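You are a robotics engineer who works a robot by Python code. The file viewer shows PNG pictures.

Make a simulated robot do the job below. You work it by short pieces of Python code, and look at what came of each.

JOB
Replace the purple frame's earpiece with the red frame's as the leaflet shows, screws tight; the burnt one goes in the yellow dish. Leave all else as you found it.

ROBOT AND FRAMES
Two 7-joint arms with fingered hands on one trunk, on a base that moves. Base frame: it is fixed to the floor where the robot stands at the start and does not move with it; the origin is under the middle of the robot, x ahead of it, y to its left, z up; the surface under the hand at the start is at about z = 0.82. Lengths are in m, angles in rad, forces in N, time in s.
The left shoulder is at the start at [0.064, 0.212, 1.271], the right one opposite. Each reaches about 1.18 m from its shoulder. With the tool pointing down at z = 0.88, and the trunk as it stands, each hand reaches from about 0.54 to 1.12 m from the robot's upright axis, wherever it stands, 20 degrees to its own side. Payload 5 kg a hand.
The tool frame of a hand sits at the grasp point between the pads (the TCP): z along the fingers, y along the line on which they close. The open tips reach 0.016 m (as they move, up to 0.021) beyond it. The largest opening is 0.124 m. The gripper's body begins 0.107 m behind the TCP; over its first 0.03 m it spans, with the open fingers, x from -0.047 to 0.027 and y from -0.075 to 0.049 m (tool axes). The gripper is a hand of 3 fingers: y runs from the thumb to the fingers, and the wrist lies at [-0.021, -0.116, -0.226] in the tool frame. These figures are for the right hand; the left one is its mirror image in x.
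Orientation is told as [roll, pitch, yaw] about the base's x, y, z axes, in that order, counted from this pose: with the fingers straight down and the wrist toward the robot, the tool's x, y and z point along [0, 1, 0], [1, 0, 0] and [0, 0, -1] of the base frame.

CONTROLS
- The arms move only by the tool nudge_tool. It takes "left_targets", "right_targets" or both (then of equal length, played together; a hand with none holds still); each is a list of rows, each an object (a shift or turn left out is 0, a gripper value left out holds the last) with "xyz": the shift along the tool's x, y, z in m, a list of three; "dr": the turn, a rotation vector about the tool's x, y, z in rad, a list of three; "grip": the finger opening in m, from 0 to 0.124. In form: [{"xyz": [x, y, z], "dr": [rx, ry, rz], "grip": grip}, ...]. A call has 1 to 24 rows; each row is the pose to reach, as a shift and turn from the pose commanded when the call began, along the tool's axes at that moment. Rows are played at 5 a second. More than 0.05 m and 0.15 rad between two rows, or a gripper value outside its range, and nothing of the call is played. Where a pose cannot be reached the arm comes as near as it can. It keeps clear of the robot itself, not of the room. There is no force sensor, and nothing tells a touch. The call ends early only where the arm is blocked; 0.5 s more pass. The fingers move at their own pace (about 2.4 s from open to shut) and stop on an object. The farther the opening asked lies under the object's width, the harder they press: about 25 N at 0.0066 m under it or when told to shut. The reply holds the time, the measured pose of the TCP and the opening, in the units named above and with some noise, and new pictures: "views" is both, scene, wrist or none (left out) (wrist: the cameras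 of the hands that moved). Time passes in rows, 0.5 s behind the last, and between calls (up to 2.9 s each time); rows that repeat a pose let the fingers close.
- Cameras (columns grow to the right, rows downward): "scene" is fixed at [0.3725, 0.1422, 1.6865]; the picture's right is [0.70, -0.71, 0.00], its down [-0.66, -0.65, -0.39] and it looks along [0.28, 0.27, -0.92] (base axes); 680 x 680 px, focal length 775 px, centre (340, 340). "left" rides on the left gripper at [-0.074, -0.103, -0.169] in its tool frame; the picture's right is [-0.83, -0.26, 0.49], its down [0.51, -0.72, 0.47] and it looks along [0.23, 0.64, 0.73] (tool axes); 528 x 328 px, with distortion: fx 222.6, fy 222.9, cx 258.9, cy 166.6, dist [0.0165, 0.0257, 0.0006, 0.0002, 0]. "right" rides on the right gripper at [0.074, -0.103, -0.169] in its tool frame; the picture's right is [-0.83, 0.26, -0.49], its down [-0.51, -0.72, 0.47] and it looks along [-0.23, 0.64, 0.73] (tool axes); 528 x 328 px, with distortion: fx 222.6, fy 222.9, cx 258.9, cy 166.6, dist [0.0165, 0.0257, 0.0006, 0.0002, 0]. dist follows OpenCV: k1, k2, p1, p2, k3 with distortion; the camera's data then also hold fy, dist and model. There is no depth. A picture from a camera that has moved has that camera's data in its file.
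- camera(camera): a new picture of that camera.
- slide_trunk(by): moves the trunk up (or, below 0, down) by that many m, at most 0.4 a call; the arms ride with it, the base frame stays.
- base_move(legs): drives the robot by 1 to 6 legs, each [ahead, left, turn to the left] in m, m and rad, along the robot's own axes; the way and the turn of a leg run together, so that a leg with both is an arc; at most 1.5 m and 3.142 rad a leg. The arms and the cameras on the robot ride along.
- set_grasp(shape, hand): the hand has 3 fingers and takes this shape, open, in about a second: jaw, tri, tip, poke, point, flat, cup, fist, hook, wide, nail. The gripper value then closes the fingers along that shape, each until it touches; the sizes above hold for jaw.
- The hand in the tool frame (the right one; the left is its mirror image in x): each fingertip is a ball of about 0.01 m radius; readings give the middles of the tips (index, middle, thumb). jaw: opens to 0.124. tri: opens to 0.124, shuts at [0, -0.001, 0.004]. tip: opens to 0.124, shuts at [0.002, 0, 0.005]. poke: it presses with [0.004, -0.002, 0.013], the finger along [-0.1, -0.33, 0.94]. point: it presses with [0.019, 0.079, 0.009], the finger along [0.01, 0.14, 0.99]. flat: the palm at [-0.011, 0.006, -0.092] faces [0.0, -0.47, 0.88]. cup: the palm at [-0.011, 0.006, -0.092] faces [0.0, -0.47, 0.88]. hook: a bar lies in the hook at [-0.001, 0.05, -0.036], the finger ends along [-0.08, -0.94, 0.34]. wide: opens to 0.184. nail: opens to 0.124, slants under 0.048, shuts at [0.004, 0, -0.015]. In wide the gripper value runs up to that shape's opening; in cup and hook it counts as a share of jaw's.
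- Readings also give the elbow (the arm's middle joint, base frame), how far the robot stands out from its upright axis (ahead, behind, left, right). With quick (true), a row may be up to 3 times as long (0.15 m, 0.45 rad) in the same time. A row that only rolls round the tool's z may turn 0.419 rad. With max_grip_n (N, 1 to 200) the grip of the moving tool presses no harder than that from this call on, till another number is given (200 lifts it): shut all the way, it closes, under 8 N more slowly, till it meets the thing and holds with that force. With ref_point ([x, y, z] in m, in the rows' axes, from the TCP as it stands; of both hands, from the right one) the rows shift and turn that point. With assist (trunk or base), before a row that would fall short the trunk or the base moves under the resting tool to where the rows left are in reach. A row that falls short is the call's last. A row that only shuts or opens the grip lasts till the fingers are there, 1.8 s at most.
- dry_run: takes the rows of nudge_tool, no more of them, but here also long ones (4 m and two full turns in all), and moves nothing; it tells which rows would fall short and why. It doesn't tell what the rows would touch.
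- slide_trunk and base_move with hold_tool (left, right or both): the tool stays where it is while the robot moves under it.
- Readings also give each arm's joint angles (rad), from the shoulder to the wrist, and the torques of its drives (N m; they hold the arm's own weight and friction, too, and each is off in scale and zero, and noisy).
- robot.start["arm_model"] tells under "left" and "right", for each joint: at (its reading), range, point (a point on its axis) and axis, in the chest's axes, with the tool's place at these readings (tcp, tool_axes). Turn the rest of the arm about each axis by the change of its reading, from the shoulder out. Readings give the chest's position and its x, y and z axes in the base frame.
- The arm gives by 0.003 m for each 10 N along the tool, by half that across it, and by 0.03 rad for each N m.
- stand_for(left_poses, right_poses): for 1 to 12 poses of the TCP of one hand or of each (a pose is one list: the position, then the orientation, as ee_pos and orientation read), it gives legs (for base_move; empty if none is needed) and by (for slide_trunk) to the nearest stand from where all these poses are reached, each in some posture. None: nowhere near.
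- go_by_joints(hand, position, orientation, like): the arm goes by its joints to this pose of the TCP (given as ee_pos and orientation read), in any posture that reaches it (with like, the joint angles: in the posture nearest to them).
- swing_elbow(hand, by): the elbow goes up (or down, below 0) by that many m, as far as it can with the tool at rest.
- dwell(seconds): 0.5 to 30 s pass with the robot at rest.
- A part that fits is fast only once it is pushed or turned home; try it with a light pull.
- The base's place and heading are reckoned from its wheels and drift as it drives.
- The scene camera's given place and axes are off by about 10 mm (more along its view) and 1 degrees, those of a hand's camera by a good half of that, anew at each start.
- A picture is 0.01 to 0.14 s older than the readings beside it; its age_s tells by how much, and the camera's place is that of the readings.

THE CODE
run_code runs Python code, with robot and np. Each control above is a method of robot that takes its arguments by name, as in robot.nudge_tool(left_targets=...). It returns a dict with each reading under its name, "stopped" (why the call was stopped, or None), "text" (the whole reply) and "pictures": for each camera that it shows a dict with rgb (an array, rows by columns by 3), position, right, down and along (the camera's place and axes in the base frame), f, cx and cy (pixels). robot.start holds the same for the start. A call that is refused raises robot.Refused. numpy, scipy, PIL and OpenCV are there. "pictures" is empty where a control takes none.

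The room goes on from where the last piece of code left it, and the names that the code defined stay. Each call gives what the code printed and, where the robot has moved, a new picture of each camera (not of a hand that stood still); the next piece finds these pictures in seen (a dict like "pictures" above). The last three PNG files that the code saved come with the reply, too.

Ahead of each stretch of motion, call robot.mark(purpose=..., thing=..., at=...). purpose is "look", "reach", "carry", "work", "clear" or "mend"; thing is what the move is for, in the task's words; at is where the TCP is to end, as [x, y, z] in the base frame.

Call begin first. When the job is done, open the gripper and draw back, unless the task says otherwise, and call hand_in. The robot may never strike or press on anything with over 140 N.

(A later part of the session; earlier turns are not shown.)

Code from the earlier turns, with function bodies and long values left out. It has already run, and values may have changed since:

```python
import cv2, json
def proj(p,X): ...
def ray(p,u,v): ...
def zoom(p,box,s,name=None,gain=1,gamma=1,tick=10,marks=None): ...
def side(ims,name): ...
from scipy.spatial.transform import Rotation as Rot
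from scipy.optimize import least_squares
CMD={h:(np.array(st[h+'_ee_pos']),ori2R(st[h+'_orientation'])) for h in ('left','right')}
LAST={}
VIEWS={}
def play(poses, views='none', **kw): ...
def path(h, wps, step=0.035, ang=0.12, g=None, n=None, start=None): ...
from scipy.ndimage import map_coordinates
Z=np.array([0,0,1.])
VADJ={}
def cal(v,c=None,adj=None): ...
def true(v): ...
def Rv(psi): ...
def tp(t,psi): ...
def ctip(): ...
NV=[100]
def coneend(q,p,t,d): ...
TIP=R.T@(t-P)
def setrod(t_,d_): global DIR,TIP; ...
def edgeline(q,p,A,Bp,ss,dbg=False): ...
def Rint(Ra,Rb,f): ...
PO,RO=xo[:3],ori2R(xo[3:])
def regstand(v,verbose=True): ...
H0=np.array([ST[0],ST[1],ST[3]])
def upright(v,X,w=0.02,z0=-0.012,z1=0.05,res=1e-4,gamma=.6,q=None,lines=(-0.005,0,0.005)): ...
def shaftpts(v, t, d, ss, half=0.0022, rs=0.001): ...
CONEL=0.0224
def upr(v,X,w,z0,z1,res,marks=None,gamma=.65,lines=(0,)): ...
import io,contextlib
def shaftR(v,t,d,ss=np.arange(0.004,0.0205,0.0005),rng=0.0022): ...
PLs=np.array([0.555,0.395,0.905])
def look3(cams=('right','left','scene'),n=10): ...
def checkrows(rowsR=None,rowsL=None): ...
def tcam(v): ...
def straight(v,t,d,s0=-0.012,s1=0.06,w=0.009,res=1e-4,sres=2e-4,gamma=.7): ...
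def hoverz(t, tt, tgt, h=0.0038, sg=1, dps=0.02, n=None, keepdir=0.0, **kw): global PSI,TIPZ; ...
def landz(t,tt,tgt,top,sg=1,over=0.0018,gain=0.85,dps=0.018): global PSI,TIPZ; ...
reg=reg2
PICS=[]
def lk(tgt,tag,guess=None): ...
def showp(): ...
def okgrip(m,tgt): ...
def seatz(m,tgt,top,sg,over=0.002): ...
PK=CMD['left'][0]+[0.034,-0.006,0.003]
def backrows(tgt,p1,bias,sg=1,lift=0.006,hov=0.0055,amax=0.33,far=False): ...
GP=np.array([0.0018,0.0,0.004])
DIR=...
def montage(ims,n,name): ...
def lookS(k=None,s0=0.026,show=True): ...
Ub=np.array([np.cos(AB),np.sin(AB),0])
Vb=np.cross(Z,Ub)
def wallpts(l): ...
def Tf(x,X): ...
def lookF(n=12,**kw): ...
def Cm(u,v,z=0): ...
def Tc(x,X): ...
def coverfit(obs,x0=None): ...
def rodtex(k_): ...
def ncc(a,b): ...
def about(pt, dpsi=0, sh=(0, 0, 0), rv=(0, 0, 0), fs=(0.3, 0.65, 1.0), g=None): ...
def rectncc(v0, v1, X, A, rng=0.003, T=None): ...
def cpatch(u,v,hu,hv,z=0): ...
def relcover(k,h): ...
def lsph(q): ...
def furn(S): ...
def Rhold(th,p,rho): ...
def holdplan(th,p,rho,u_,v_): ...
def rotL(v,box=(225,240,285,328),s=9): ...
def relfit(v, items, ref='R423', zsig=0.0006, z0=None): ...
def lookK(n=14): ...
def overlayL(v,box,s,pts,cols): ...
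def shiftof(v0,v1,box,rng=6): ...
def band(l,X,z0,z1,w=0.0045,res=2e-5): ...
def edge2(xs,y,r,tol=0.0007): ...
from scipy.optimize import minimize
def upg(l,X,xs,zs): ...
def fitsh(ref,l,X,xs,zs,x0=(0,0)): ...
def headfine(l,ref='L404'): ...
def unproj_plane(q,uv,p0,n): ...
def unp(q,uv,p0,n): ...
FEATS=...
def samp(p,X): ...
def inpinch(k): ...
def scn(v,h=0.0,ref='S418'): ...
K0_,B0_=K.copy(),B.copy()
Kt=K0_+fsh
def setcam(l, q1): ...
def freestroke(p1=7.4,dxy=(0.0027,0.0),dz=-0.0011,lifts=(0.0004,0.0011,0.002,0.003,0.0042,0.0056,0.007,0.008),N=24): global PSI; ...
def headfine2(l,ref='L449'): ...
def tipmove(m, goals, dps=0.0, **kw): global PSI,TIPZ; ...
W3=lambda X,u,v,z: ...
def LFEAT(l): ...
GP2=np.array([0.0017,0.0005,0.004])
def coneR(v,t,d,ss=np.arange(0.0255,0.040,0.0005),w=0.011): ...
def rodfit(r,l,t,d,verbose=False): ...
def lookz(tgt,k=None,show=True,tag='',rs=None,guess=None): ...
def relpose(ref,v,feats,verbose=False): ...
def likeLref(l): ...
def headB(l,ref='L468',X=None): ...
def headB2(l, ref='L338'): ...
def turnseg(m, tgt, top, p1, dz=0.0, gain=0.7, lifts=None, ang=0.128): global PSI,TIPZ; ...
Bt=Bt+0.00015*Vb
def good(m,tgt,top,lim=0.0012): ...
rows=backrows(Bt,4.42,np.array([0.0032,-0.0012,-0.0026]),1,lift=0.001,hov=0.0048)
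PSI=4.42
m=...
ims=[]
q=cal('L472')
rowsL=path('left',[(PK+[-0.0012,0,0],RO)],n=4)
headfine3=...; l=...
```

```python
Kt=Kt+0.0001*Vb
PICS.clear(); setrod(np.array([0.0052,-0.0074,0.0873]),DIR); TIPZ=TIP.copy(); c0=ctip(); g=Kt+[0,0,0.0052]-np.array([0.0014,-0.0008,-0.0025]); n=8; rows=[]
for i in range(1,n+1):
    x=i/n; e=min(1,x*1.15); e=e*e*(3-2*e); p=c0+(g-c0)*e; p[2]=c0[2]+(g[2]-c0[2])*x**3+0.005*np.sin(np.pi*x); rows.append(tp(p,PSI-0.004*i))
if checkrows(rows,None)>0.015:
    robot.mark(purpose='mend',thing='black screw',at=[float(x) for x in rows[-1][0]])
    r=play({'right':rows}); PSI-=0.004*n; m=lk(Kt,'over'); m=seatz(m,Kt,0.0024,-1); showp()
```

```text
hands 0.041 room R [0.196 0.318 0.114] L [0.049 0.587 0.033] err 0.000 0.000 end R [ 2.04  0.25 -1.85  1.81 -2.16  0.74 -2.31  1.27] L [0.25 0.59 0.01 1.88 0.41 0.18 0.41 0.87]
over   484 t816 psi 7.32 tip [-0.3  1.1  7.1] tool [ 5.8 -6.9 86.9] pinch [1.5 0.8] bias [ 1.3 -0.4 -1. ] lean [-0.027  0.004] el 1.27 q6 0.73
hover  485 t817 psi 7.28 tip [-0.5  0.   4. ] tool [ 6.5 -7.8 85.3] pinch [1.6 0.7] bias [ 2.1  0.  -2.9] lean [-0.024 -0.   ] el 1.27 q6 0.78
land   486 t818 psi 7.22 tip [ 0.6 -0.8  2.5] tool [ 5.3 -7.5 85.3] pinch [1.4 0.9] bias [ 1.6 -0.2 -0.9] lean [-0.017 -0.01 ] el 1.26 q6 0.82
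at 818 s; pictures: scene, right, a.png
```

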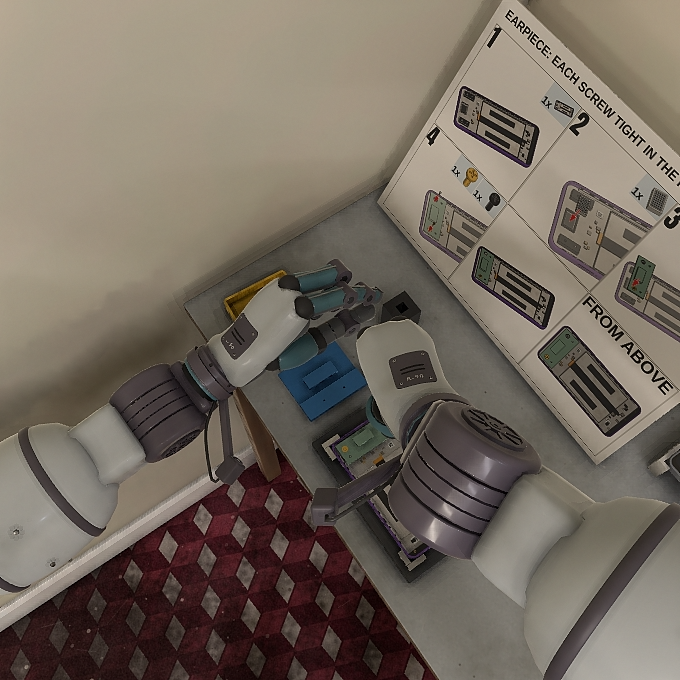

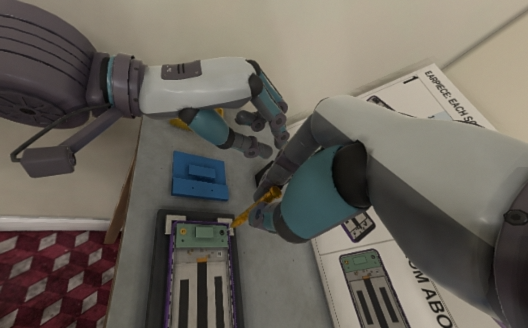

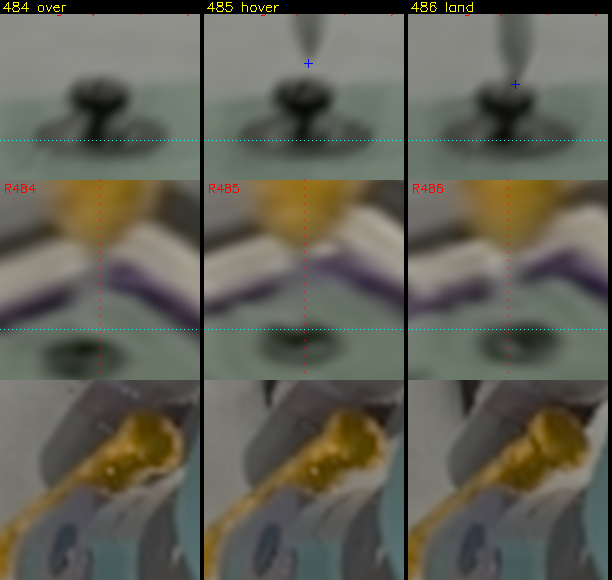

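```python
PICS.clear(); robot.mark(purpose='mend',thing='black screw',at=[float(x) for x in tp(Kt+[0,0,0.0024],4.55)[0]])
m=(m[0],None,np.array([0.0056,-0.0075,0.086]),None)
for p1,dz in((4.55,-0.0005),(2.1,-0.0002),(4.55,0.0)):
    m=turnseg(m,Kt,0.0024,p1,dz); headfine3('L%d'%(NV[0]+100))
    if not good(m,Kt,0.0024,0.0013): break
showp()
```

```text
turn   487 t823 psi 4.55 tip [-2.2 -3.2  0.2] tool [ 5.8 -5.8 86. ] pinch [ 2.5 -0.8] bias [ 2.8 -2.1 -2.1] lean [-0.018 -0.022] el 1.26 q6 2.02
L487 head (array([0.06, 0.05]), np.float64(0.992)) shank 0.16 ring (array([0.7 , 0.16]), np.float64(0.78)) frame (array([0.07, 0.22]), np.float64(0.971))
at 823 s; pictures: scene, right, a.png
```

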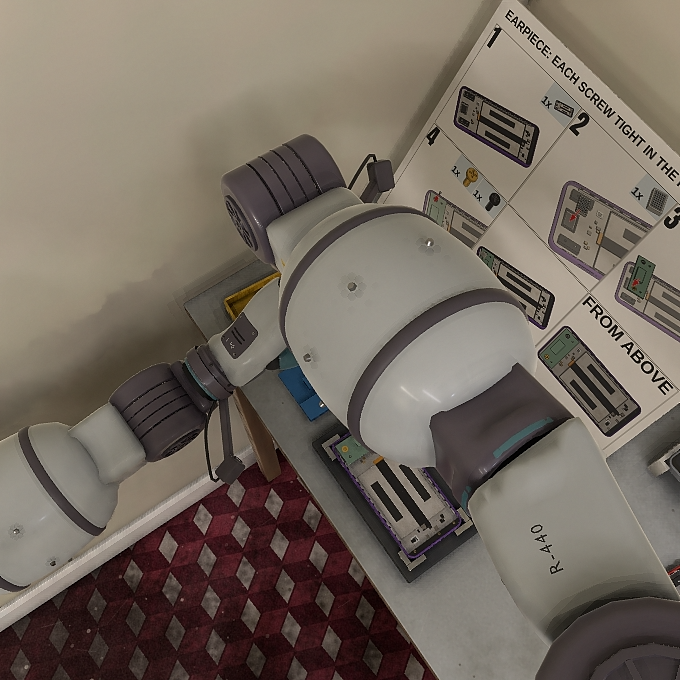

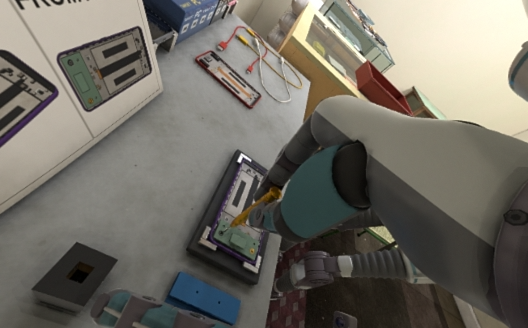

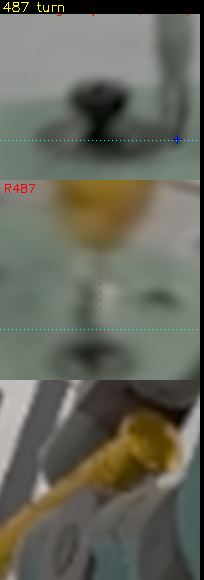

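```python
PICS.clear(); t=m[0]; robot.mark(purpose='mend',thing='black screw',at=[float(x) for x in tp(Kt+[0,0,0.0024],1.88)[0]])
tipmove(m,[t+[0,0,0.0036],t+[0.0006,0.0009,0.0056],Kt+[-0.0004,-0.0005,0.0058],Kt+[0,0,0.005]],dps=-0.005); m=lk(Kt,'lift')
def seat2(m,tgt,top,sg,tol=0.00075,over=0.0016):
    for it in range(6):
        t,d,tt,dt=m
        if not okgrip(m,tgt): print('GRIP?'); return None
        lat=np.linalg.norm((t-tgt)[:2]); h=t[2]-tgt[2]-top
        if lat>0.0016 or h>0.0035 or h<0.0003: hoverz(t,tt,tgt,top+0.002,sg,dps=0.012); m=lk(tgt,'hover')
        else:
            landz(t,tt,tgt,top,sg,over,dps=0.012); m=lk(tgt,'land',tgt+[0,0,top]); t=m[0]
            if np.linalg.norm((t-tgt)[:2])<tol and abs(t[2]-tgt[2]-top)<0.0007: return m
            if it>=4: break
            tipmove(m,[t+[0,0,0.003],tgt+[0,0,top+0.0042]],dps=0.005*sg); m=lk(tgt,'relift')
    print('NO SEAT'); return None
m=seat2(m,Kt,0.0024,-1,tol=0.0009); showp()
```

```text
lift   488 t824 psi 4.53 tip [2.6 0.7 5.4] tool [ 7.3 -6.8 85.8] pinch [ 2.2 -0.2] bias [ 3.7 -2.1 -1.8] lean [ 0.009 -0.006] el 1.27 q6 2.02
hover  489 t825 psi 4.49 tip [-1.7 -1.7  3.1] tool [ 5.8 -4.5 86.8] pinch [2.  0.1] bias [ 4.1 -1.9 -2.4] lean [-0.032 -0.022] el 1.27 q6 2.02
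hover  490 t826 psi 4.47 tip [-1.5  4.1  5.2] tool [ 4.1 -7.4 86.1] pinch [1.9 0.1] bias [ 3.6 -1.  -2.2] lean [-0.02   0.045] el 1.27 q6 2.00
hover  491 t827 psi 4.43 tip [-1.5  0.3  5.2] tool [ 3.1 -7.9 86. ] pinch [ 2.2 -0.3] bias [ 2.8 -1.5 -1.5] lean [-0.023  0.01 ] el 1.27 q6 2.02
land   492 t828 psi 4.40 tip [-1.3  0.6  0.1] tool [ 2.6 -7.6 85.9] pinch [ 2.6 -1. ] bias [ 2.3 -0.8 -2.4] lean [-0.036 -0.   ] el 1.26 q6 2.01
relift 493 t829 psi 4.39 tip [-0.9  1.2  5.5] tool [ 1.2 -8.4 85.4] pinch [ 2.5 -1. ] bias [ 2.4 -0.9 -3.9] lean [-0.048  0.017] el 1.27 q6 2.02
land   494 t830 psi 4.35 tip [ 1.8 -0.9  2.8] tool [ 2.7 -8.4 85.4] pinch [ 2.5 -0.9] bias [ 3.  -1.4 -1.9] lean [-0.03   0.013] el 1.26 q6 2.02
NO SEAT
at 830 s; pictures: scene, right, a.png
```

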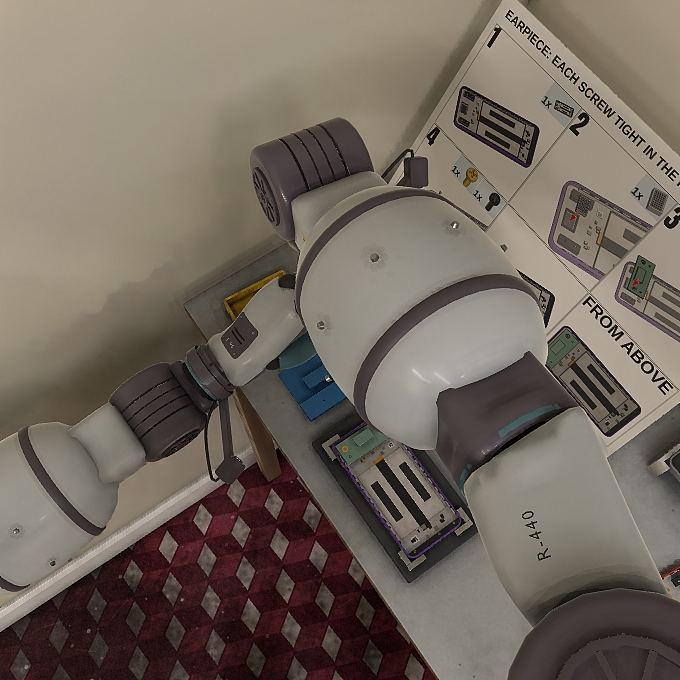

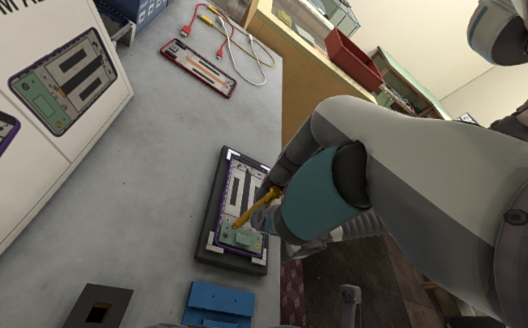

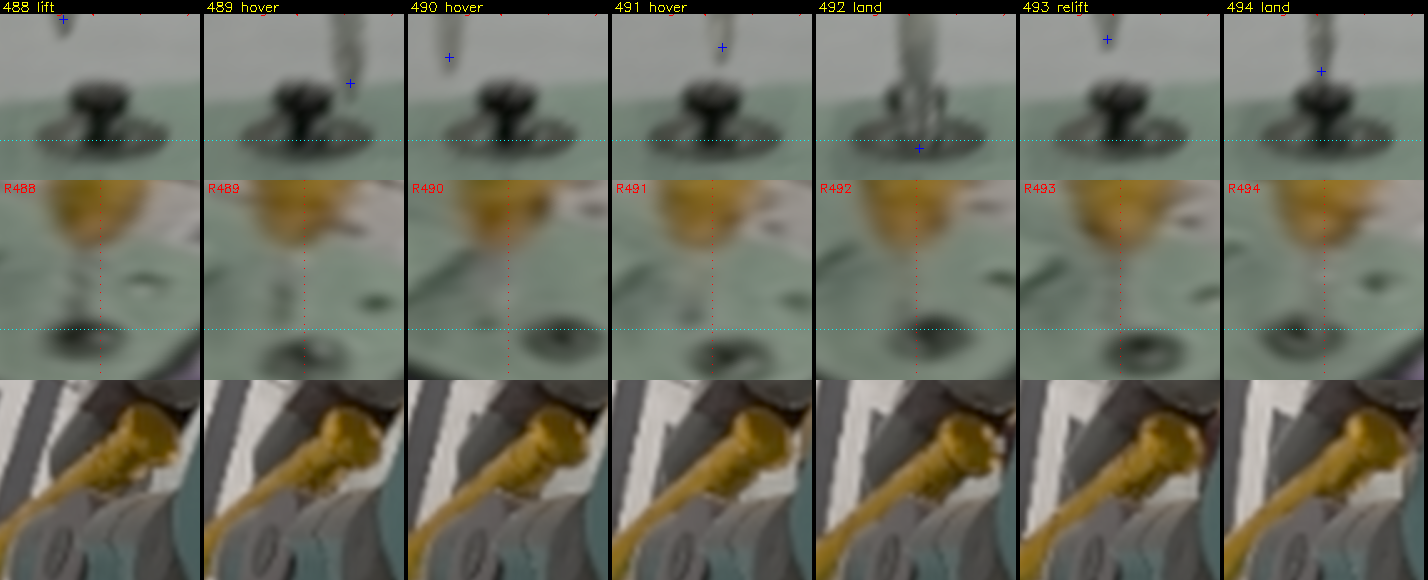

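```python
print(LAST['right_fingertips'],LAST['right_finger_gap'])
ims=[]
for k_ in(449,481,487,491,494):
    im=zoom(VIEWS['R%d'%k_],(220,180,290,245),5,gamma=.7,tick=10,marks=proj(tcam('R%d'%k_),GP2)); ims.append(im)
side(ims,'a.png')
l='L494'; side([upright(l,Kt+[0,0,0.09],w=0.03,z0=-0.03,z1=0.035,res=1.25e-4,lines=(0,)),upright('L453',Kt+[0,0,0.09],w=0.03,z0=-0.03,z1=0.035,res=1.25e-4,lines=(0,)),upr(l,Kt,0.006,-0.002,0.01,2.5e-5,None,lines=(0,))],'b.png')
for k_ in range(484,495):
    r_='R%d'%k_; P,R=true(r_); t=Kt+[0,0,0.004]
```

```text
[[0.0029, 0.011, 0.0052], [-0.012, -0.003, -0.0709], [-0.0004, -0.0134, 0.0031]] 0.0044
at 830 s; pictures: a.png, b.png
```

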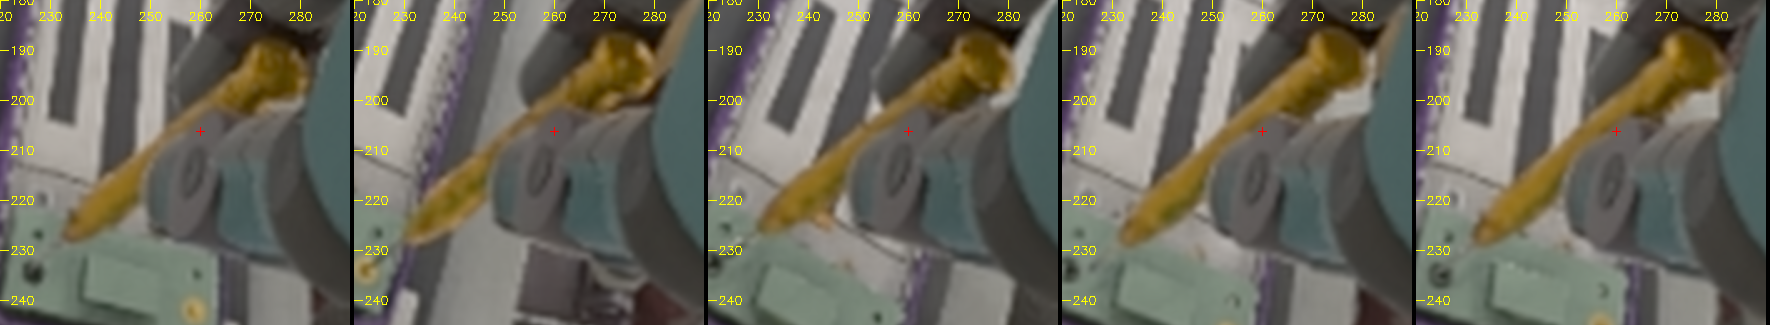

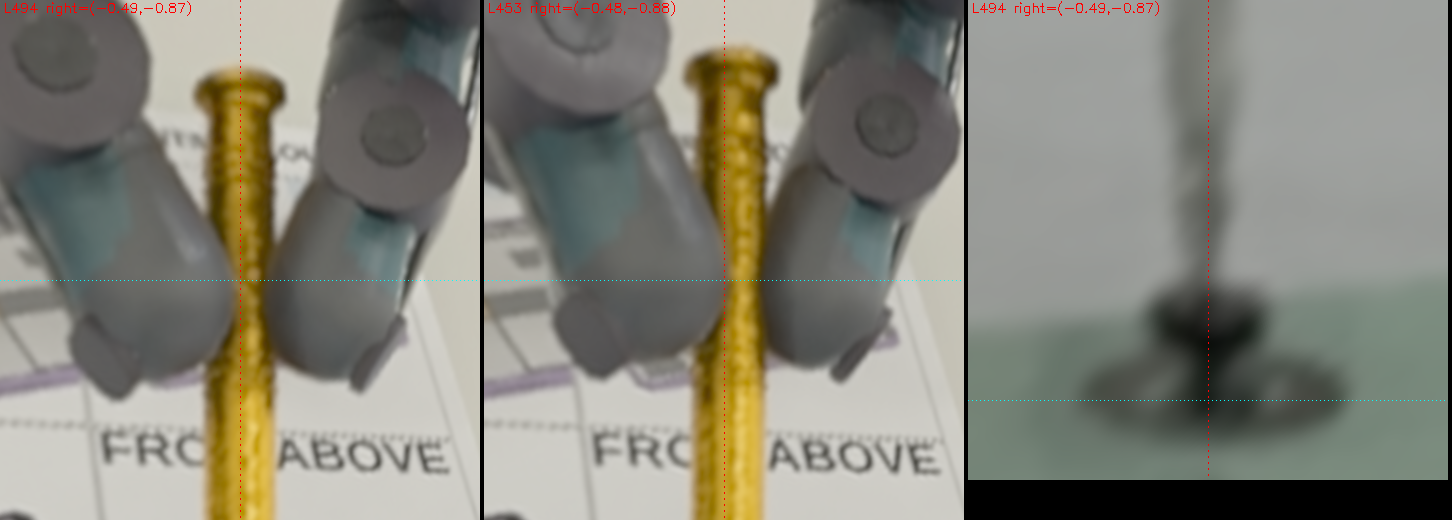

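```python
def satw(v):
    f=(np.clip(VIEWS[v]['fl'],0,255)/255)**2.2; s=f.sum(2)+0.01; return np.minimum((f[...,0]-f[...,2])/s,2.5*(f[...,0]-f[...,1])/s+0.25)
def capc(v,c0=(275,192)):
    w=np.clip((satw(v)-0.25)/0.2,0,1); vv,uu=np.mgrid[180:205,262:290]; c=np.array(c0,float); W=w[180:205,262:290]
    # fit a disc to the cap's outer half
    def f(a):
        r=np.hypot(uu-a[0],vv-a[1]); out=((uu-a[0])*0.78-(vv-a[1])*0.62)>-1.5
        return ((np.clip(a[2]-r+0.5,0,1)-W)*out*(r<9)).ravel()
    return least_squares(f,[c[0],c[1],5.5]).x
for k_ in(449,460,473,481,486,487,488,489,490,491,492,493,494):
    r_='R%d'%k_; q=tcam(r_); c=capc(r_); lg=VIEWS[r_]['log']; F=np.array(lg['right_fingertips'])*1e3
    P,R=true(r_); tt_=np.array([0.004,-0.007,0.087]); t=P+R@tt_; d=t-(P+R@GP2); d/=np.linalg.norm(d); mm,s,n,sd=coneR(r_,t,d); Xc=R.T@(t-s*d+mm*n-P)
    n1=np.cross(Xc-q['position'],ray(q,*c[:2])); x=(n1@q['position']-n1[1]*0.0-n1[2]*0.004)/n1[0]
    print(k_,'cap',np.round(c,1),'x at pinch (y=0) %.2f'%(x*1e3),'index',F[0],'thumb',F[2],lg['right_finger_gap'])
```

```text
449 cap [274.1 194.7   7.4] x at pinch (y=0) 2.27 index [ 3.6 11.   5.8] thumb [  1.3 -12.1   3.8] 0.0005
460 cap [273.6 194.4   7.5] x at pinch (y=0) 3.23 index [ 4.8 11.   5.5] thumb [  1.9 -11.7   4.1] 0.0023
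473 cap [273.  194.    7.3] x at pinch (y=0) 3.84 index [ 5.7 10.8  5.2] thumb [  1.9 -12.5   3.9] 0.002
481 cap [273.2 194.1   8.2] x at pinch (y=0) 3.51 index [ 5.2 11.3  6.1] thumb [  2.6 -12.3   3.7] 0.0026
486 cap [273.6 192.5   7.2] x at pinch (y=0) 4.41 index [ 4.3 11.1  5.3] thumb [  2.1 -12.2   4.1] 0.0026
487 cap [273.7 192.9   7.1] x at pinch (y=0) 4.49 index [ 2.9 11.9  5.1] thumb [  2.1 -12.2   4.1] 0.0023
488 cap [273.2 191.8   7.3] x at pinch (y=0) 5.33 index [ 2.9 11.9  5.1] thumb [  3.  -12.1   3.8] 0.0044
489 cap [273.2 192.    7.2] x at pinch (y=0) 5.20 index [ 3.5 12.5  6.4] thumb [  2.  -11.9   3.7] 0.0024
490 cap [273.9 191.8   6.9] x at pinch (y=0) 4.25 index [ 3.5 12.5  6.4] thumb [  1.1 -11.7   3.3] 0.0029
491 cap [273.7 192.4   7.3] x at pinch (y=0) 3.86 index [ 2.3 11.3  4.9] thumb [  0.  -11.7   2.6] 0.0029
492 cap [274.  193.5   7.2] x at pinch (y=0) 3.04 index [ 3.  11.4  6.5] thumb [ -1.3 -13.2   4. ] 0.002
493 cap [274.3 193.2   7.2] x at pinch (y=0) 2.85 index [ 3.  11.4  6.5] thumb [ -1.1 -13.1   3.3] 0.0021
494 cap [273.9 192.7   7.5] x at pinch (y=0) 3.60 index [ 2.9 11.   5.2] thumb [ -0.4 -13.4   3.1] 0.0044
at 830 s; pictures: none, as the robot has not moved
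```

```python
def shaftG(v,t,d,ss=np.arange(0.004,0.0165,0.0005),rng=0.003):
    # the grey shaft against the green cover, by colour alone
    q=cal(v); n=np.cross(-d,t-q['position']); n/=np.linalg.norm(n); f=VIEWS[v]['fl']; x=np.arange(-0.0062,0.00621,0.0001)
    uv=proj(q,t-ss[:,None,None]*d+x[None,:,None]*n); C=np.stack([map_coordinates(f[...,c],[uv[...,1],uv[...,0]],order=3,mode='nearest') for c in range(3)],-1)
    g=(C[...,1]-(C[...,0]+C[...,2])/2)/(C.mean(2)+5); g0=np.percentile(g,85); xs=np.arange(-rng,rng+1e-6,1e-4); sc=[]
    for x0 in xs:
        i=int(round((x0+0.0062)/1e-4)); sd_=np.minimum(g[:,i-28:i-20].mean(1),g[:,i+20:i+28].mean(1)); sc.append(np.mean(np.clip(sd_-g[:,i-8:i+9].mean(1),-0.01,0.7*g0)))
    sc=np.array(sc); w=np.clip(sc-0.6*sc.max(),0,None); return (w*xs).sum()/(w.sum()+1e-12),sc.max()/max(g0,0.05),n
ims=[]
for k_,tg in[(k_,Kt) for k_ in(449,450,451,452,453,460,461,462,463,465,466,467)]+[(k_,Bt) for k_ in(469,473,474,477,478,480,481)]+[(k_,Kt) for k_ in range(484,495)]:
    r_,l_='R%d'%k_,'L%d'%k_; P,R=true(r_); t=P+R@np.array([0.003,-0.006,0.087]); d=t-(P+R@GP2); d/=np.linalg.norm(d); t,d=rodfit(r_,l_,t,d)
    a=shaftR(r_,t,d,ss=np.arange(0.005,0.0175,0.0005),rng=0.0026); b=shaftG(r_,t,d); print(k_,'psi %.1f'%(VIEWS[r_]['log']['right_orientation'][2]%6.283),'shaftR %.2f (%.2f)'%(a[0]*1e3,a[1]),'green %.2f (%.2f)'%(b[0]*1e3,b[1]))
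    im=straight(r_,t,d,s0=-0.006,s1=0.032,w=0.006,res=8e-5,sres=1.6e-4); im=np.ascontiguousarray(np.clip((im.astype(float)-im.mean())*1.8+130,0,255).astype(np.uint8))
    cv2.circle(im,(int(round((0.006+a[0])/8e-5)),120),2,(255,255,0),-1); cv2.circle(im,(int(round((0.006+b[0])/8e-5)),140),2,(0,0,255),-1); ims.append(im)
montage(ims,10,'a.png')
```

```text
449 psi 4.3 shaftR -0.18 (0.15) green -0.02 (0.18)
450 psi 4.4 shaftR -0.27 (0.17) green -0.27 (0.15)
451 psi 4.4 shaftR -0.42 (0.26) green -0.32 (0.11)
452 psi 4.5 shaftR -0.22 (0.14) green -0.28 (0.16)
453 psi 4.5 shaftR -0.45 (0.17) green 0.12 (0.15)
460 psi 1.0 shaftR 0.25 (0.26) green -1.05 (0.23)
461 psi 1.0 shaftR -1.15 (0.23) green -2.97 (0.06)
462 psi 4.5 shaftR -1.52 (0.25) green -0.83 (0.19)
463 psi 1.9 shaftR -0.45 (0.47) green -0.13 (0.04)
465 psi 1.9 shaftR -0.37 (0.41) green 0.01 (0.05)
466 psi 4.6 shaftR -0.47 (0.60) green 0.11 (0.09)
467 psi 1.1 shaftR -0.83 (0.22) green -2.72 (0.27)
469 psi 0.9 shaftR -0.10 (0.23) green -0.35 (0.15)
473 psi 1.0 shaftR -0.70 (0.36) green -0.38 (0.16)
474 psi 0.9 shaftR -0.19 (0.42) green -0.23 (0.20)
477 psi 1.9 shaftR -0.25 (0.45) green -0.61 (0.12)
478 psi 4.5 shaftR -0.39 (0.24) green 0.00 (-0.00)
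480 psi 4.4 shaftR -0.02 (0.16) green -2.98 (0.07)
481 psi 4.5 shaftR 0.58 (0.39) green 2.26 (0.01)
484 psi 1.0 shaftR 1.95 (0.14) green 2.65 (0.19)
485 psi 1.0 shaftR -2.42 (0.07) green 1.39 (0.08)
486 psi 0.9 shaftR -1.02 (0.14) green -2.88 (0.16)
487 psi 4.6 shaftR -0.94 (0.28) green 0.70 (0.13)
488 psi 4.5 shaftR -1.64 (0.47) green -1.50 (0.08)
489 psi 4.5 shaftR -1.67 (0.37) green -0.88 (0.07)
490 psi 4.5 shaftR 0.10 (0.15) green -0.99 (0.28)
491 psi 4.4 shaftR 0.73 (0.09) green -1.40 (0.15)
492 psi 4.4 shaftR -0.00 (0.12) green -0.29 (0.11)
493 psi 4.4 shaftR -0.09 (0.13) green -0.12 (0.15)
494 psi 4.4 shaftR -0.53 (0.22) green -0.33 (0.15)
at 830 s; pictures: a.png
```

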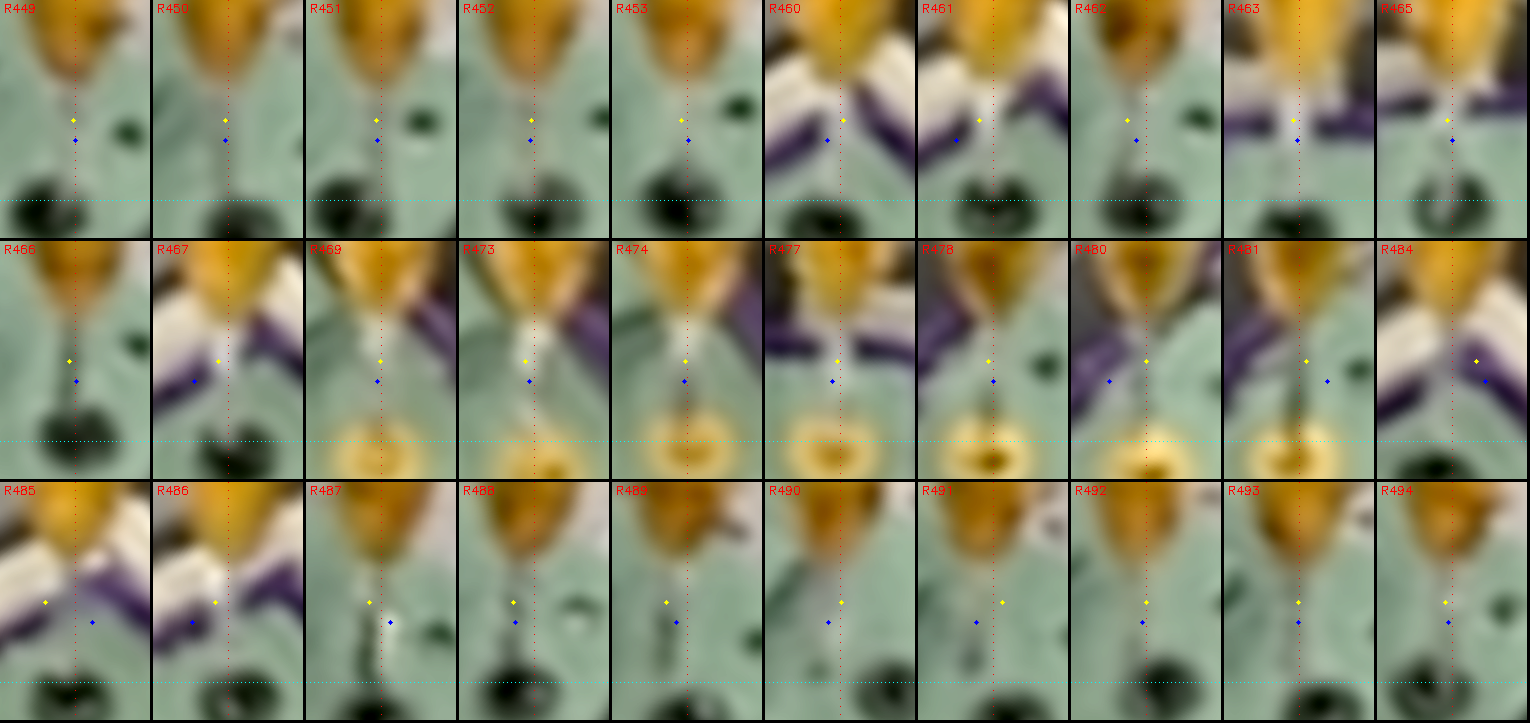

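```python
def rodfit(r,l,t,d,verbose=False):
    qr,ql=cal(r),cal(l); c=capc(r); rc=ray(qr,c[0]+0.25,c[1]+0.25)
    for it in range(3):
        p2=edgeline(ql,VIEWS[l],t,t-d,np.arange(0.026,0.056,0.001))
        if it:
            S,n=shaftpts(l,t,d,np.arange(0.004,0.021,0.001)); ok=S[:,2]>0.4*np.median(S[:,2]); m=np.median(S[ok,1]); ok&=np.abs(S[:,1]-m)<0.0003; m=S[ok,1].mean(); sm=S[ok,0].mean()
            X0=t-sm*d+m*n; X1=t-0.045*d; X1=X1-p2[0]*(p2[0]@X1-p2[1]); nn=np.cross(X0-ql['position'],X1-ql['position']); nn/=np.linalg.norm(nn); p2=(nn,nn@ql['position'])
        m,s,n,sd=coneR(r,t,d,ss=np.arange(0.0215,0.031,0.0005),w=0.011 if it==0 else 0.006); X=t-s*d+m*n; nn=np.cross(X-qr['position'],rc); nn/=np.linalg.norm(nn); p1=(nn,nn@qr['position'])
        dn=np.cross(p1[0],p2[0]); dn/=np.linalg.norm(dn); dn*=np.sign(dn@d); t=np.linalg.solve(np.array([p1[0],p2[0],d]),[p1[1],p2[1],d@t]); d=dn
        t=t-(coneend(ql,VIEWS[l],t,d)-CONEL)*d
    return t,d
ims=[]
for k_,tg in[(k_,Kt) for k_ in(449,450,451,452,453,460,461,462,463,465,466,467)]+[(k_,Bt) for k_ in(469,473,474,477,478,480,481)]+[(k_,Kt) for k_ in range(484,495)]:
    r_,l_='R%d'%k_,'L%d'%k_; P,R=true(r_); t=P+R@np.array([0.003,-0.006,0.087]); d=t-(P+R@GP2); d/=np.linalg.norm(d); t,d=rodfit(r_,l_,t,d); tt_=R.T@(t-P); dt_=R.T@d
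    a=shaftR(r_,t,d,ss=np.arange(0.005,0.0175,0.0005),rng=0.0016); print(k_,'psi %.1f'%(VIEWS[r_]['log']['right_orientation'][2]%6.283),np.round((t-tg)*1e3,1),'tool',np.round(tt_*1e3,1),'pinch',np.round((tt_+dt_*(0.004-tt_[2])/dt_[2])[:2]*1e3,1),'shaftR %.2f (%.2f)'%(a[0]*1e3,a[1]))
    im=straight(r_,t,d,s0=-0.006,s1=0.032,w=0.006,res=8e-5,sres=1.6e-4); im=np.ascontiguousarray(np.clip((im.astype(float)-im.mean())*1.8+130,0,255).astype(np.uint8)); ims.append(im)
montage(ims,10,'a.png')
```

```text
449 psi 4.3 [ 3.5 -0.3  8.6] tool [ 0.2 -5.4 87.4] pinch [1.7 0.3] shaftR 0.04 (0.15)
450 psi 4.4 [-1.6  0.2  5.4] tool [ 0.1 -5.3 87.7] pinch [1.9 0.4] shaftR 0.03 (0.16)
451 psi 4.4 [ 1.8 -1.4  3.6] tool [-0.  -5.2 87.3] pinch [2.1 0.3] shaftR -0.21 (0.26)
452 psi 4.5 [0.1 1.5 4.9] tool [-0.1 -5.3 87.2] pinch [2.1 0.1] shaftR 0.22 (0.14)
453 psi 4.5 [ 0.8 -0.2  2.6] tool [ 0.6 -5.4 87.7] pinch [2.  0.3] shaftR -0.31 (0.17)
460 psi 1.0 [0.3 0.9 5.2] tool [ 4.3 -7.  86.7] pinch [2.8 0.4] shaftR 0.25 (0.15)
461 psi 1.0 [ 0.3 -1.   2.8] tool [ 3.6 -7.2 86.8] pinch [3.  0.9] shaftR -0.23 (0.20)
462 psi 4.5 [-0.5  0.5  2.6] tool [ 3.6 -8.2 86.1] pinch [3.8 0.2] shaftR -0.54 (0.27)
463 psi 1.9 [0.9 1.6 2.4] tool [ 2.5 -5.8 85.8] pinch [3.9 0.3] shaftR -0.15 (0.48)
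465 psi 1.9 [ 0.3 -0.9  2.7] tool [ 4.1 -6.6 85.8] pinch [3.7 0.5] shaftR -0.32 (0.41)
466 psi 4.6 [0.3 1.  2.8] tool [ 3.7 -6.7 88.3] pinch [3.7 0.1] shaftR -0.14 (0.61)
467 psi 1.1 [-0.4 -1.8  6. ] tool [ 2.9 -6.1 87.9] pinch [2.3 0.8] shaftR 0.22 (0.22)
469 psi 0.9 [ 0.6 -0.5  3.7] tool [ 4.  -7.1 87.4] pinch [ 3.6 -0. ] shaftR 0.17 (0.23)
473 psi 1.0 [ 0.2 -0.2  4.3] tool [ 3.5 -5.7 88.4] pinch [3.6 0. ] shaftR -0.76 (0.38)
474 psi 0.9 [-0.1 -0.6  2. ] tool [ 4.  -6.6 87.7] pinch [ 3.7 -0. ] shaftR -0.10 (0.41)
477 psi 1.9 [-0.2  0.   1.8] tool [ 4.1 -8.8 86.2] pinch [ 4.2 -1.1] shaftR -0.09 (0.43)
478 psi 4.5 [ 0.1 -0.   2.1] tool [ 4.7 -7.7 88.2] pinch [2.9 0.4] shaftR -0.25 (0.24)
480 psi 4.4 [-0.4  1.1  5.4] tool [ 4.1 -8.1 87.4] pinch [ 4.  -0.1] shaftR 0.90 (0.14)
481 psi 4.5 [-0.3  0.   2.6] tool [ 3.5 -7.5 88.1] pinch [3.1 0.1] shaftR 0.23 (0.37)
484 psi 1.0 [0.7 0.5 7. ] tool [ 4.6 -6.9 87. ] pinch [3.4 0.7] shaftR 0.31 (0.08)
485 psi 1.0 [ 0.7 -0.7  4. ] tool [ 5.1 -7.7 85.4] pinch [3.7 0.6] shaftR -1.50 (0.07)
486 psi 0.9 [ 1.4 -1.2  2.5] tool [ 4.4 -7.5 85.4] pinch [3.9 0.6] shaftR 0.13 (0.11)
487 psi 4.6 [-3.  -2.7  0.3] tool [ 4.9 -6.1 86. ] pinch [ 4.3 -0.1] shaftR -0.13 (0.30)
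488 psi 4.5 [0.9 1.6 5.6] tool [ 5.4 -7.4 85.6] pinch [4.8 0.6] shaftR -0.25 (0.50)
489 psi 4.5 [-3.4 -0.7  3.2] tool [ 3.9 -5.1 86.8] pinch [4.5 0.8] shaftR -0.20 (0.35)
490 psi 4.5 [-3.1  5.   5.4] tool [ 2.2 -7.8 86. ] pinch [3.6 0.5] shaftR 1.40 (0.14)
491 psi 4.4 [-2.9  1.1  5.3] tool [ 1.5 -8.3 85.8] pinch [ 3.4 -0. ] shaftR 0.61 (0.02)
492 psi 4.4 [-2.3  1.1  0.2] tool [ 1.5 -7.8 85.8] pinch [ 3.2 -0.9] shaftR -0.13 (0.10)
493 psi 4.4 [-0.7  1.1  5.4] tool [ 1.4 -8.4 85.4] pinch [ 3.  -0.9] shaftR -0.45 (0.13)
494 psi 4.4 [ 1.  -0.4  2.9] tool [ 1.8 -8.5 85.3] pinch [ 3.5 -0.7] shaftR 0.15 (0.25)
at 830 s; pictures: a.png
```

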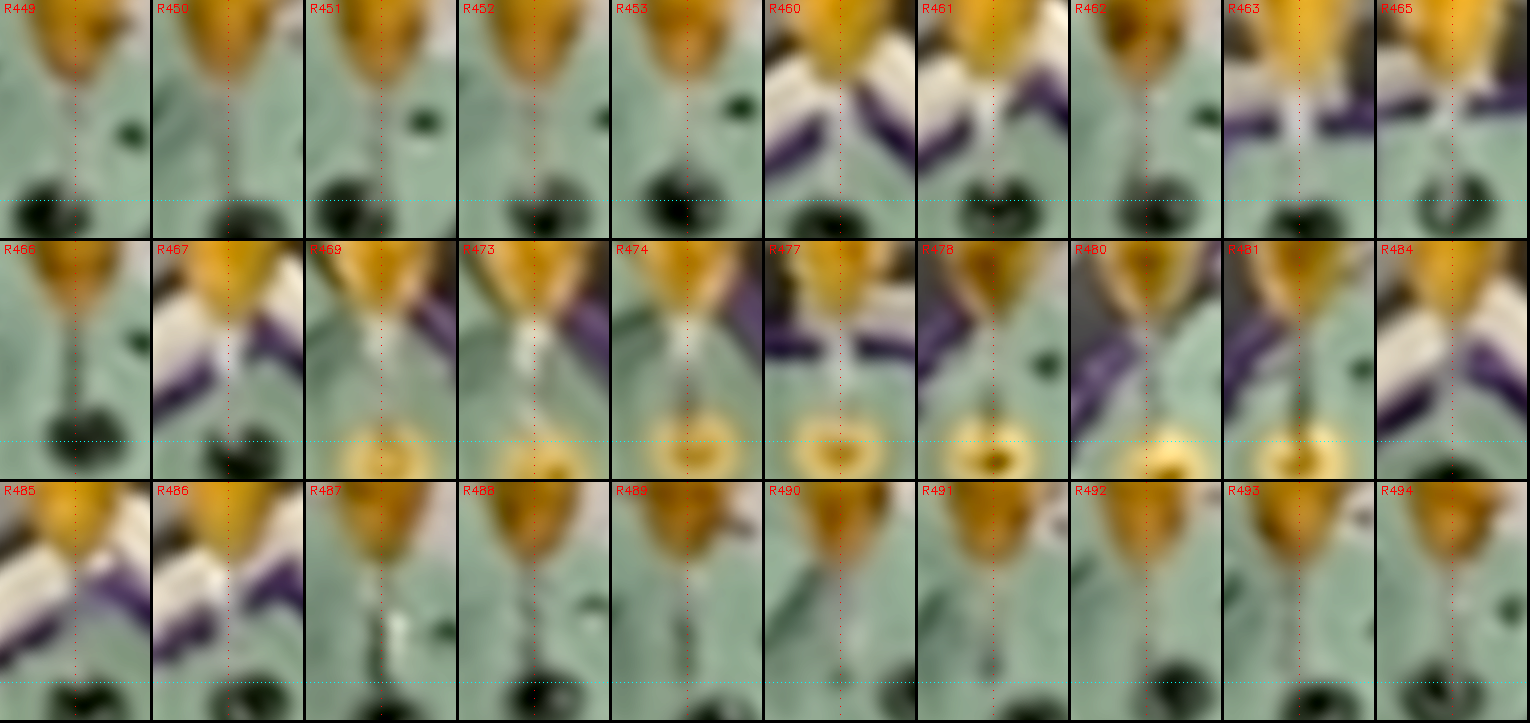

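```python
def okgrip(m,tgt):
    t,d,tt,dt=m; g=tt+dt*(GP[2]-tt[2])/dt[2]
    return 0.07<tt[2]<0.1 and np.hypot(*tt[:2])<0.02 and -0.001<g[0]<0.0055 and np.linalg.norm((t-tgt)[:2])<0.014 and not LAST['stopped']
m=lookz(Kt,k=494,show=False); R0_=CMD['right'][1]; P0=CMD['right'][0]; setrod(m[2],m[3]); TIPZ=TIP.copy(); c0=ctip()
ce=H0+[0,0,0.009]-np.array([0.0022,0.0006,-0.0023]); N=24; i=np.arange(1,N+1); w=np.clip(np.minimum((i-1.5)/2.5,(N+0.8-i)/2.5),0,1); f=np.cumsum(w)/w.sum(); rows=[]
for j,x in zip(i,f):
    e=np.clip((j-7)/15,0,1); e=e*e*(3-2*e); p=c0+(ce-c0)*e; p[2]=np.interp(j,[0,1,2,4,8,12,19,22,24],[c0[2],c0[2]+0.004,c0[2]+0.01,c0[2]+0.022,0.886,0.897,0.897,ce[2]+0.004,ce[2]])
    Rr=Rint(R0_,Rv(PSI),min(1,x*3))@Rv(PSI).T@Rv(PSI+(7.2-PSI)*x); rows.append((p-Rr@TIP,Rr,None))
rowsL=path('left',[(PLs,RO)],n=10); rowsL+=[rowsL[-1]]*(N-10)
print(max(Rot.from_matrix(a[1]@b[1].T).magnitude() for a,b in zip(rows[1:],rows[:-1])))
if checkrows(rows,rowsL)>0.015:
    robot.mark(purpose='mend',thing='screwdriver',at=[float(x) for x in rows[-1][0]])
    r=play({'right':rows,'left':rowsL}); PSI=7.2
    k=look3(('right','left'),10)
    def standfit(k,t=None,d=None,show=True):
        r,l='R%d'%k,'L%d'%k
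        with contextlib.redirect_stdout(io.StringIO()): reg(r); VADJ[l]=VADJ['L309'].copy(); regstand(l)
        P,R=true(r); t=P+R@TIP; d=R@DIR; t,d=rodfit(r,l,t,d); tt,dt=R.T@(t-P),R.T@d
        print(k,'tip-hole',np.round((t-H0)*1e3,1),'lean',np.round(d[:2],3),'tool',np.round(tt*1e3,1),'pinch',np.round((tt+dt*(0.004-tt[2])/dt[2])[:2]*1e3,1),'true-cmd',np.round((P-CMD['right'][0])*1e3,1)); return t,d,tt,dt
    m=standfit(k); lookS(k)
```

```text
494 t 829.6 psi 4.35 8 rms 0.19 [ 3.   0.3 -2.2  1.   0.7  3.4] 
  tip-tgt [ 0.98 -0.45  2.82] lean [-0.051  0.024] tip in tool [ 1.7 -8.5 85.4] at pinch [ 3.5 -0.8] true-cmd [ 3.6 -1.5 -1.9] gap 0.0044
0.13717595874819102
hands 0.029 room R [0.056 0.323 0.113] L [0.048 0.587 0.033] err 0.002 0.000 end R [ 2.23  0.   -2.07  1.41 -1.74  0.48 -2.4   1.36] L [-0.01  0.6   0.14  2.03  0.42  0.25  0.42  0.9 ]
495 tip-hole [-2.6  1.1 10.3] lean [-0.033  0.004] tool [ 4.9 -8.8 84.1] pinch [4.2 0.3] true-cmd [ 2.2  0.1 -2.3]
495 sp5'] n 4 rms 0.08 [ 0.2  1.8 -2.4  0.1 -0.2  0.6] L495 46 rms 0.34 [-0.1  0.6  0.5  0.1  0.   0.1]  
  model tip-hole [ 0.2 -0.4  9. ] axis at rim [ 0.2 -0.4] lean [0.002 0.001] left says dy [1.6 1.5 1.3] right says [-2.2 -2.2]
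at 835 s; pictures: scene, right, left, a.png
```

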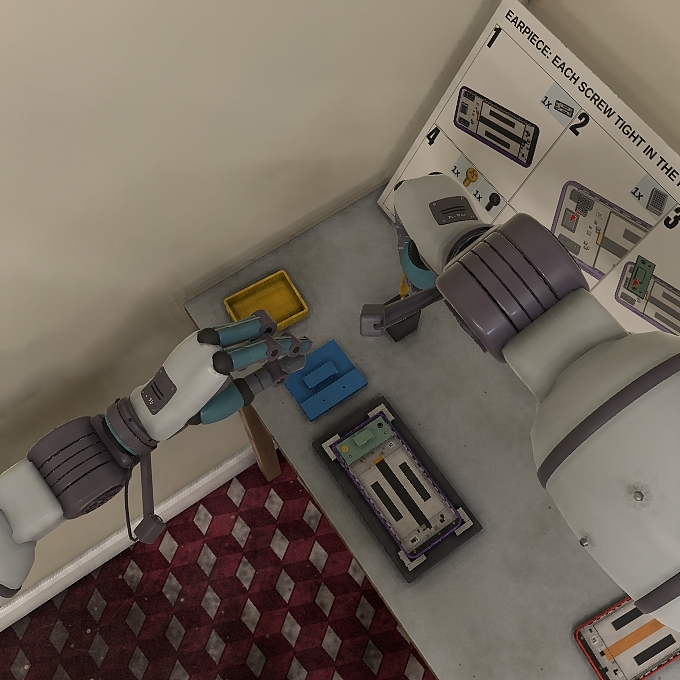

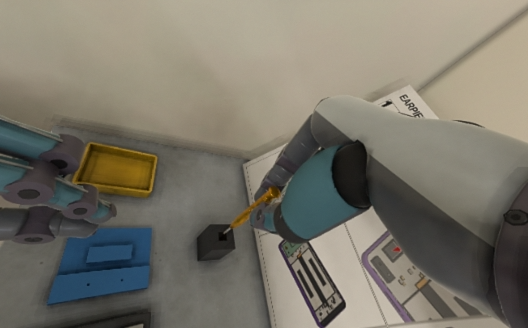

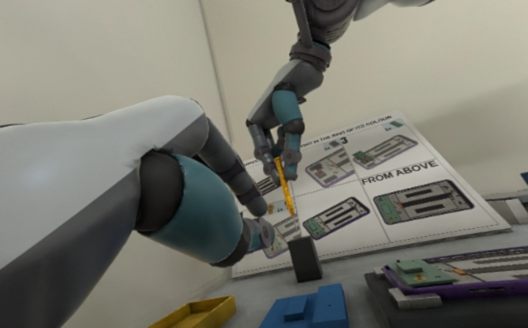

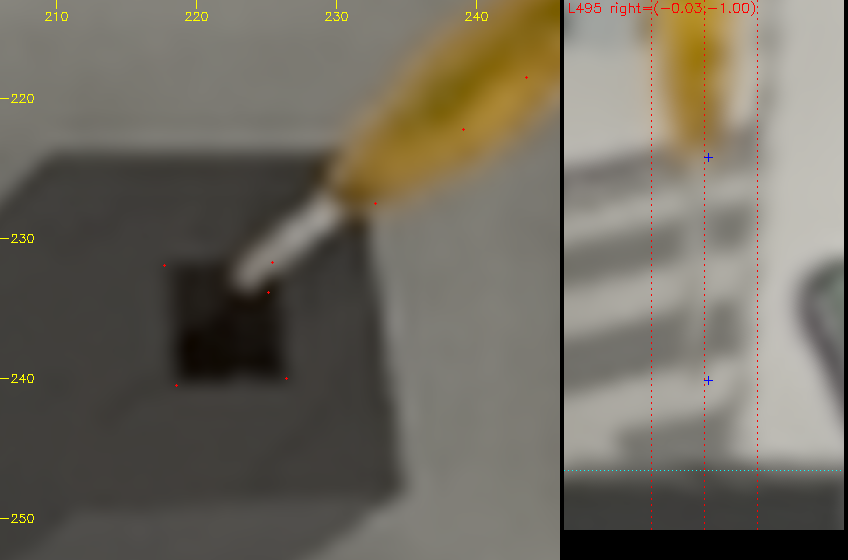

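```python
def standmove(m,zs,plumb=True):
    global TIPZ
    t,d,tt,dt=m; P0,R0_=CMD['right']; c=P0+R0_@tt; bias=t-c; setrod(tt,dt); TIPZ=TIP.copy(); w=np.cross(d,-Z)*(1 if plumb else 0); rows=[]
    for i,z in enumerate(zs):
        f=min(1,(i+1)/2); R=Rot.from_rotvec(w*f).as_matrix()@R0_; p=np.r_[t[:2]+(H0-t)[:2]*f,H0[2]+z*1e-3]-bias; rows.append((p-R@tt,R,None))
    return play({'right':rows})
standmove(m,(8,4,-3,-11,-18,-21)); k=look3(('right','left'),10); m=standfit(k); lookS(k)
```

```text
496 tip-hole [-10.4  -2.1 -18.5] lean [-0.188 -0.067] tool [ 10.6 -15.2  80.6] pinch [1.8 6.4] true-cmd [ 1.3  0.1 -2.6]
496 sp5'] n 4 rms 0.10 [-0.8  2.1 -1.9 -0.   0.1  0.9] L496 45 rms 0.48 [-0.   0.6  0.6  0.  -0.1  0.1]  
  model tip-hole [ -1.8  -0.2 -21.3] axis at rim [-1.6 -0.1] lean [-0.01  -0.002] left says dy [1.1 0.9 0.7] right says [-1.2 -1.3]
at 837 s; pictures: scene, right, a.png
```

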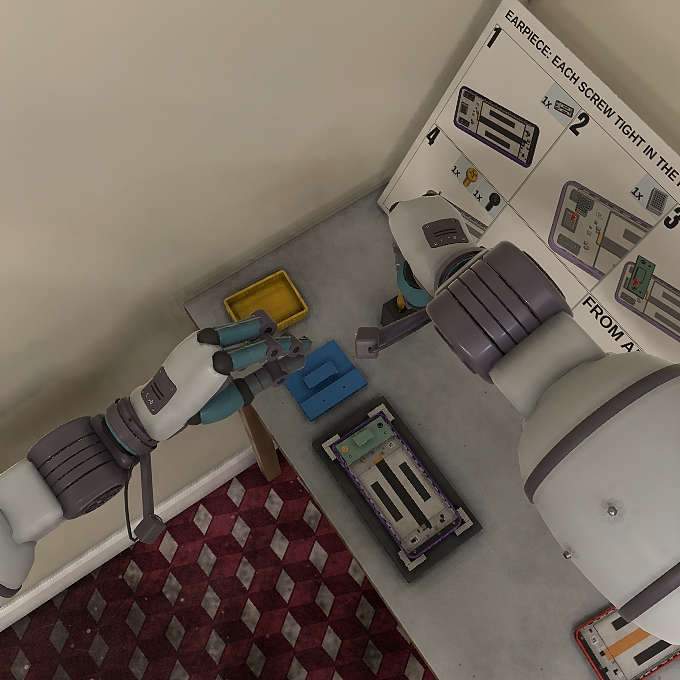

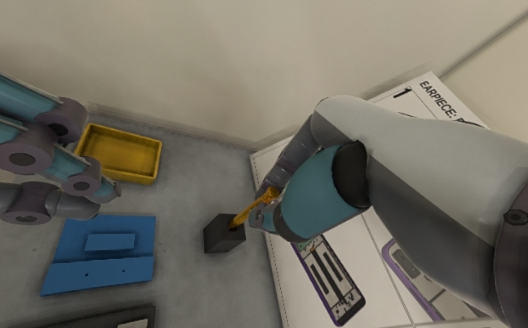

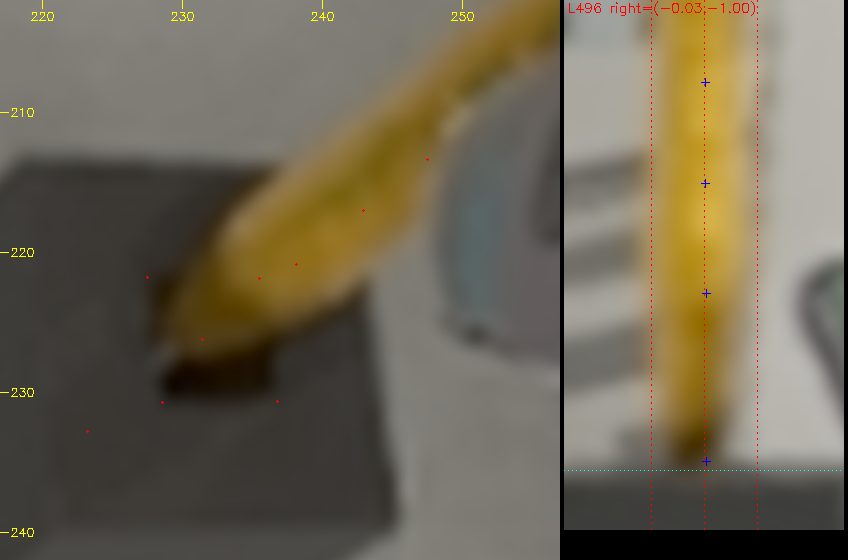

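```python
P0,R0_=CMD['right']; sh=np.array([0.0024,-0.0010,0])
play({'right':[(P0+sh*f+[0,0,-z*1e-3],R0_,None) for f,z in((0.7,0),(1,1.5),(1,4))]}); t,d,dy=lookS()
```

```text
497 sp4'] n 3 rms 0.15 [-0.4  2.  -1.9 -0.1 -0.2  0.6] L497 46 rms 0.59 [-0.1  0.6  0.4  0.1  0.1  0.1]  
  model tip-hole [  0.5  -1.5 -24.7] axis at rim [ 0.7 -1.5] lean [-0.009 -0.001] left says dy [1.1 1.1 1. ] right says [-0.4 -0.7]
at 838 s; pictures: scene, right, a.png
```

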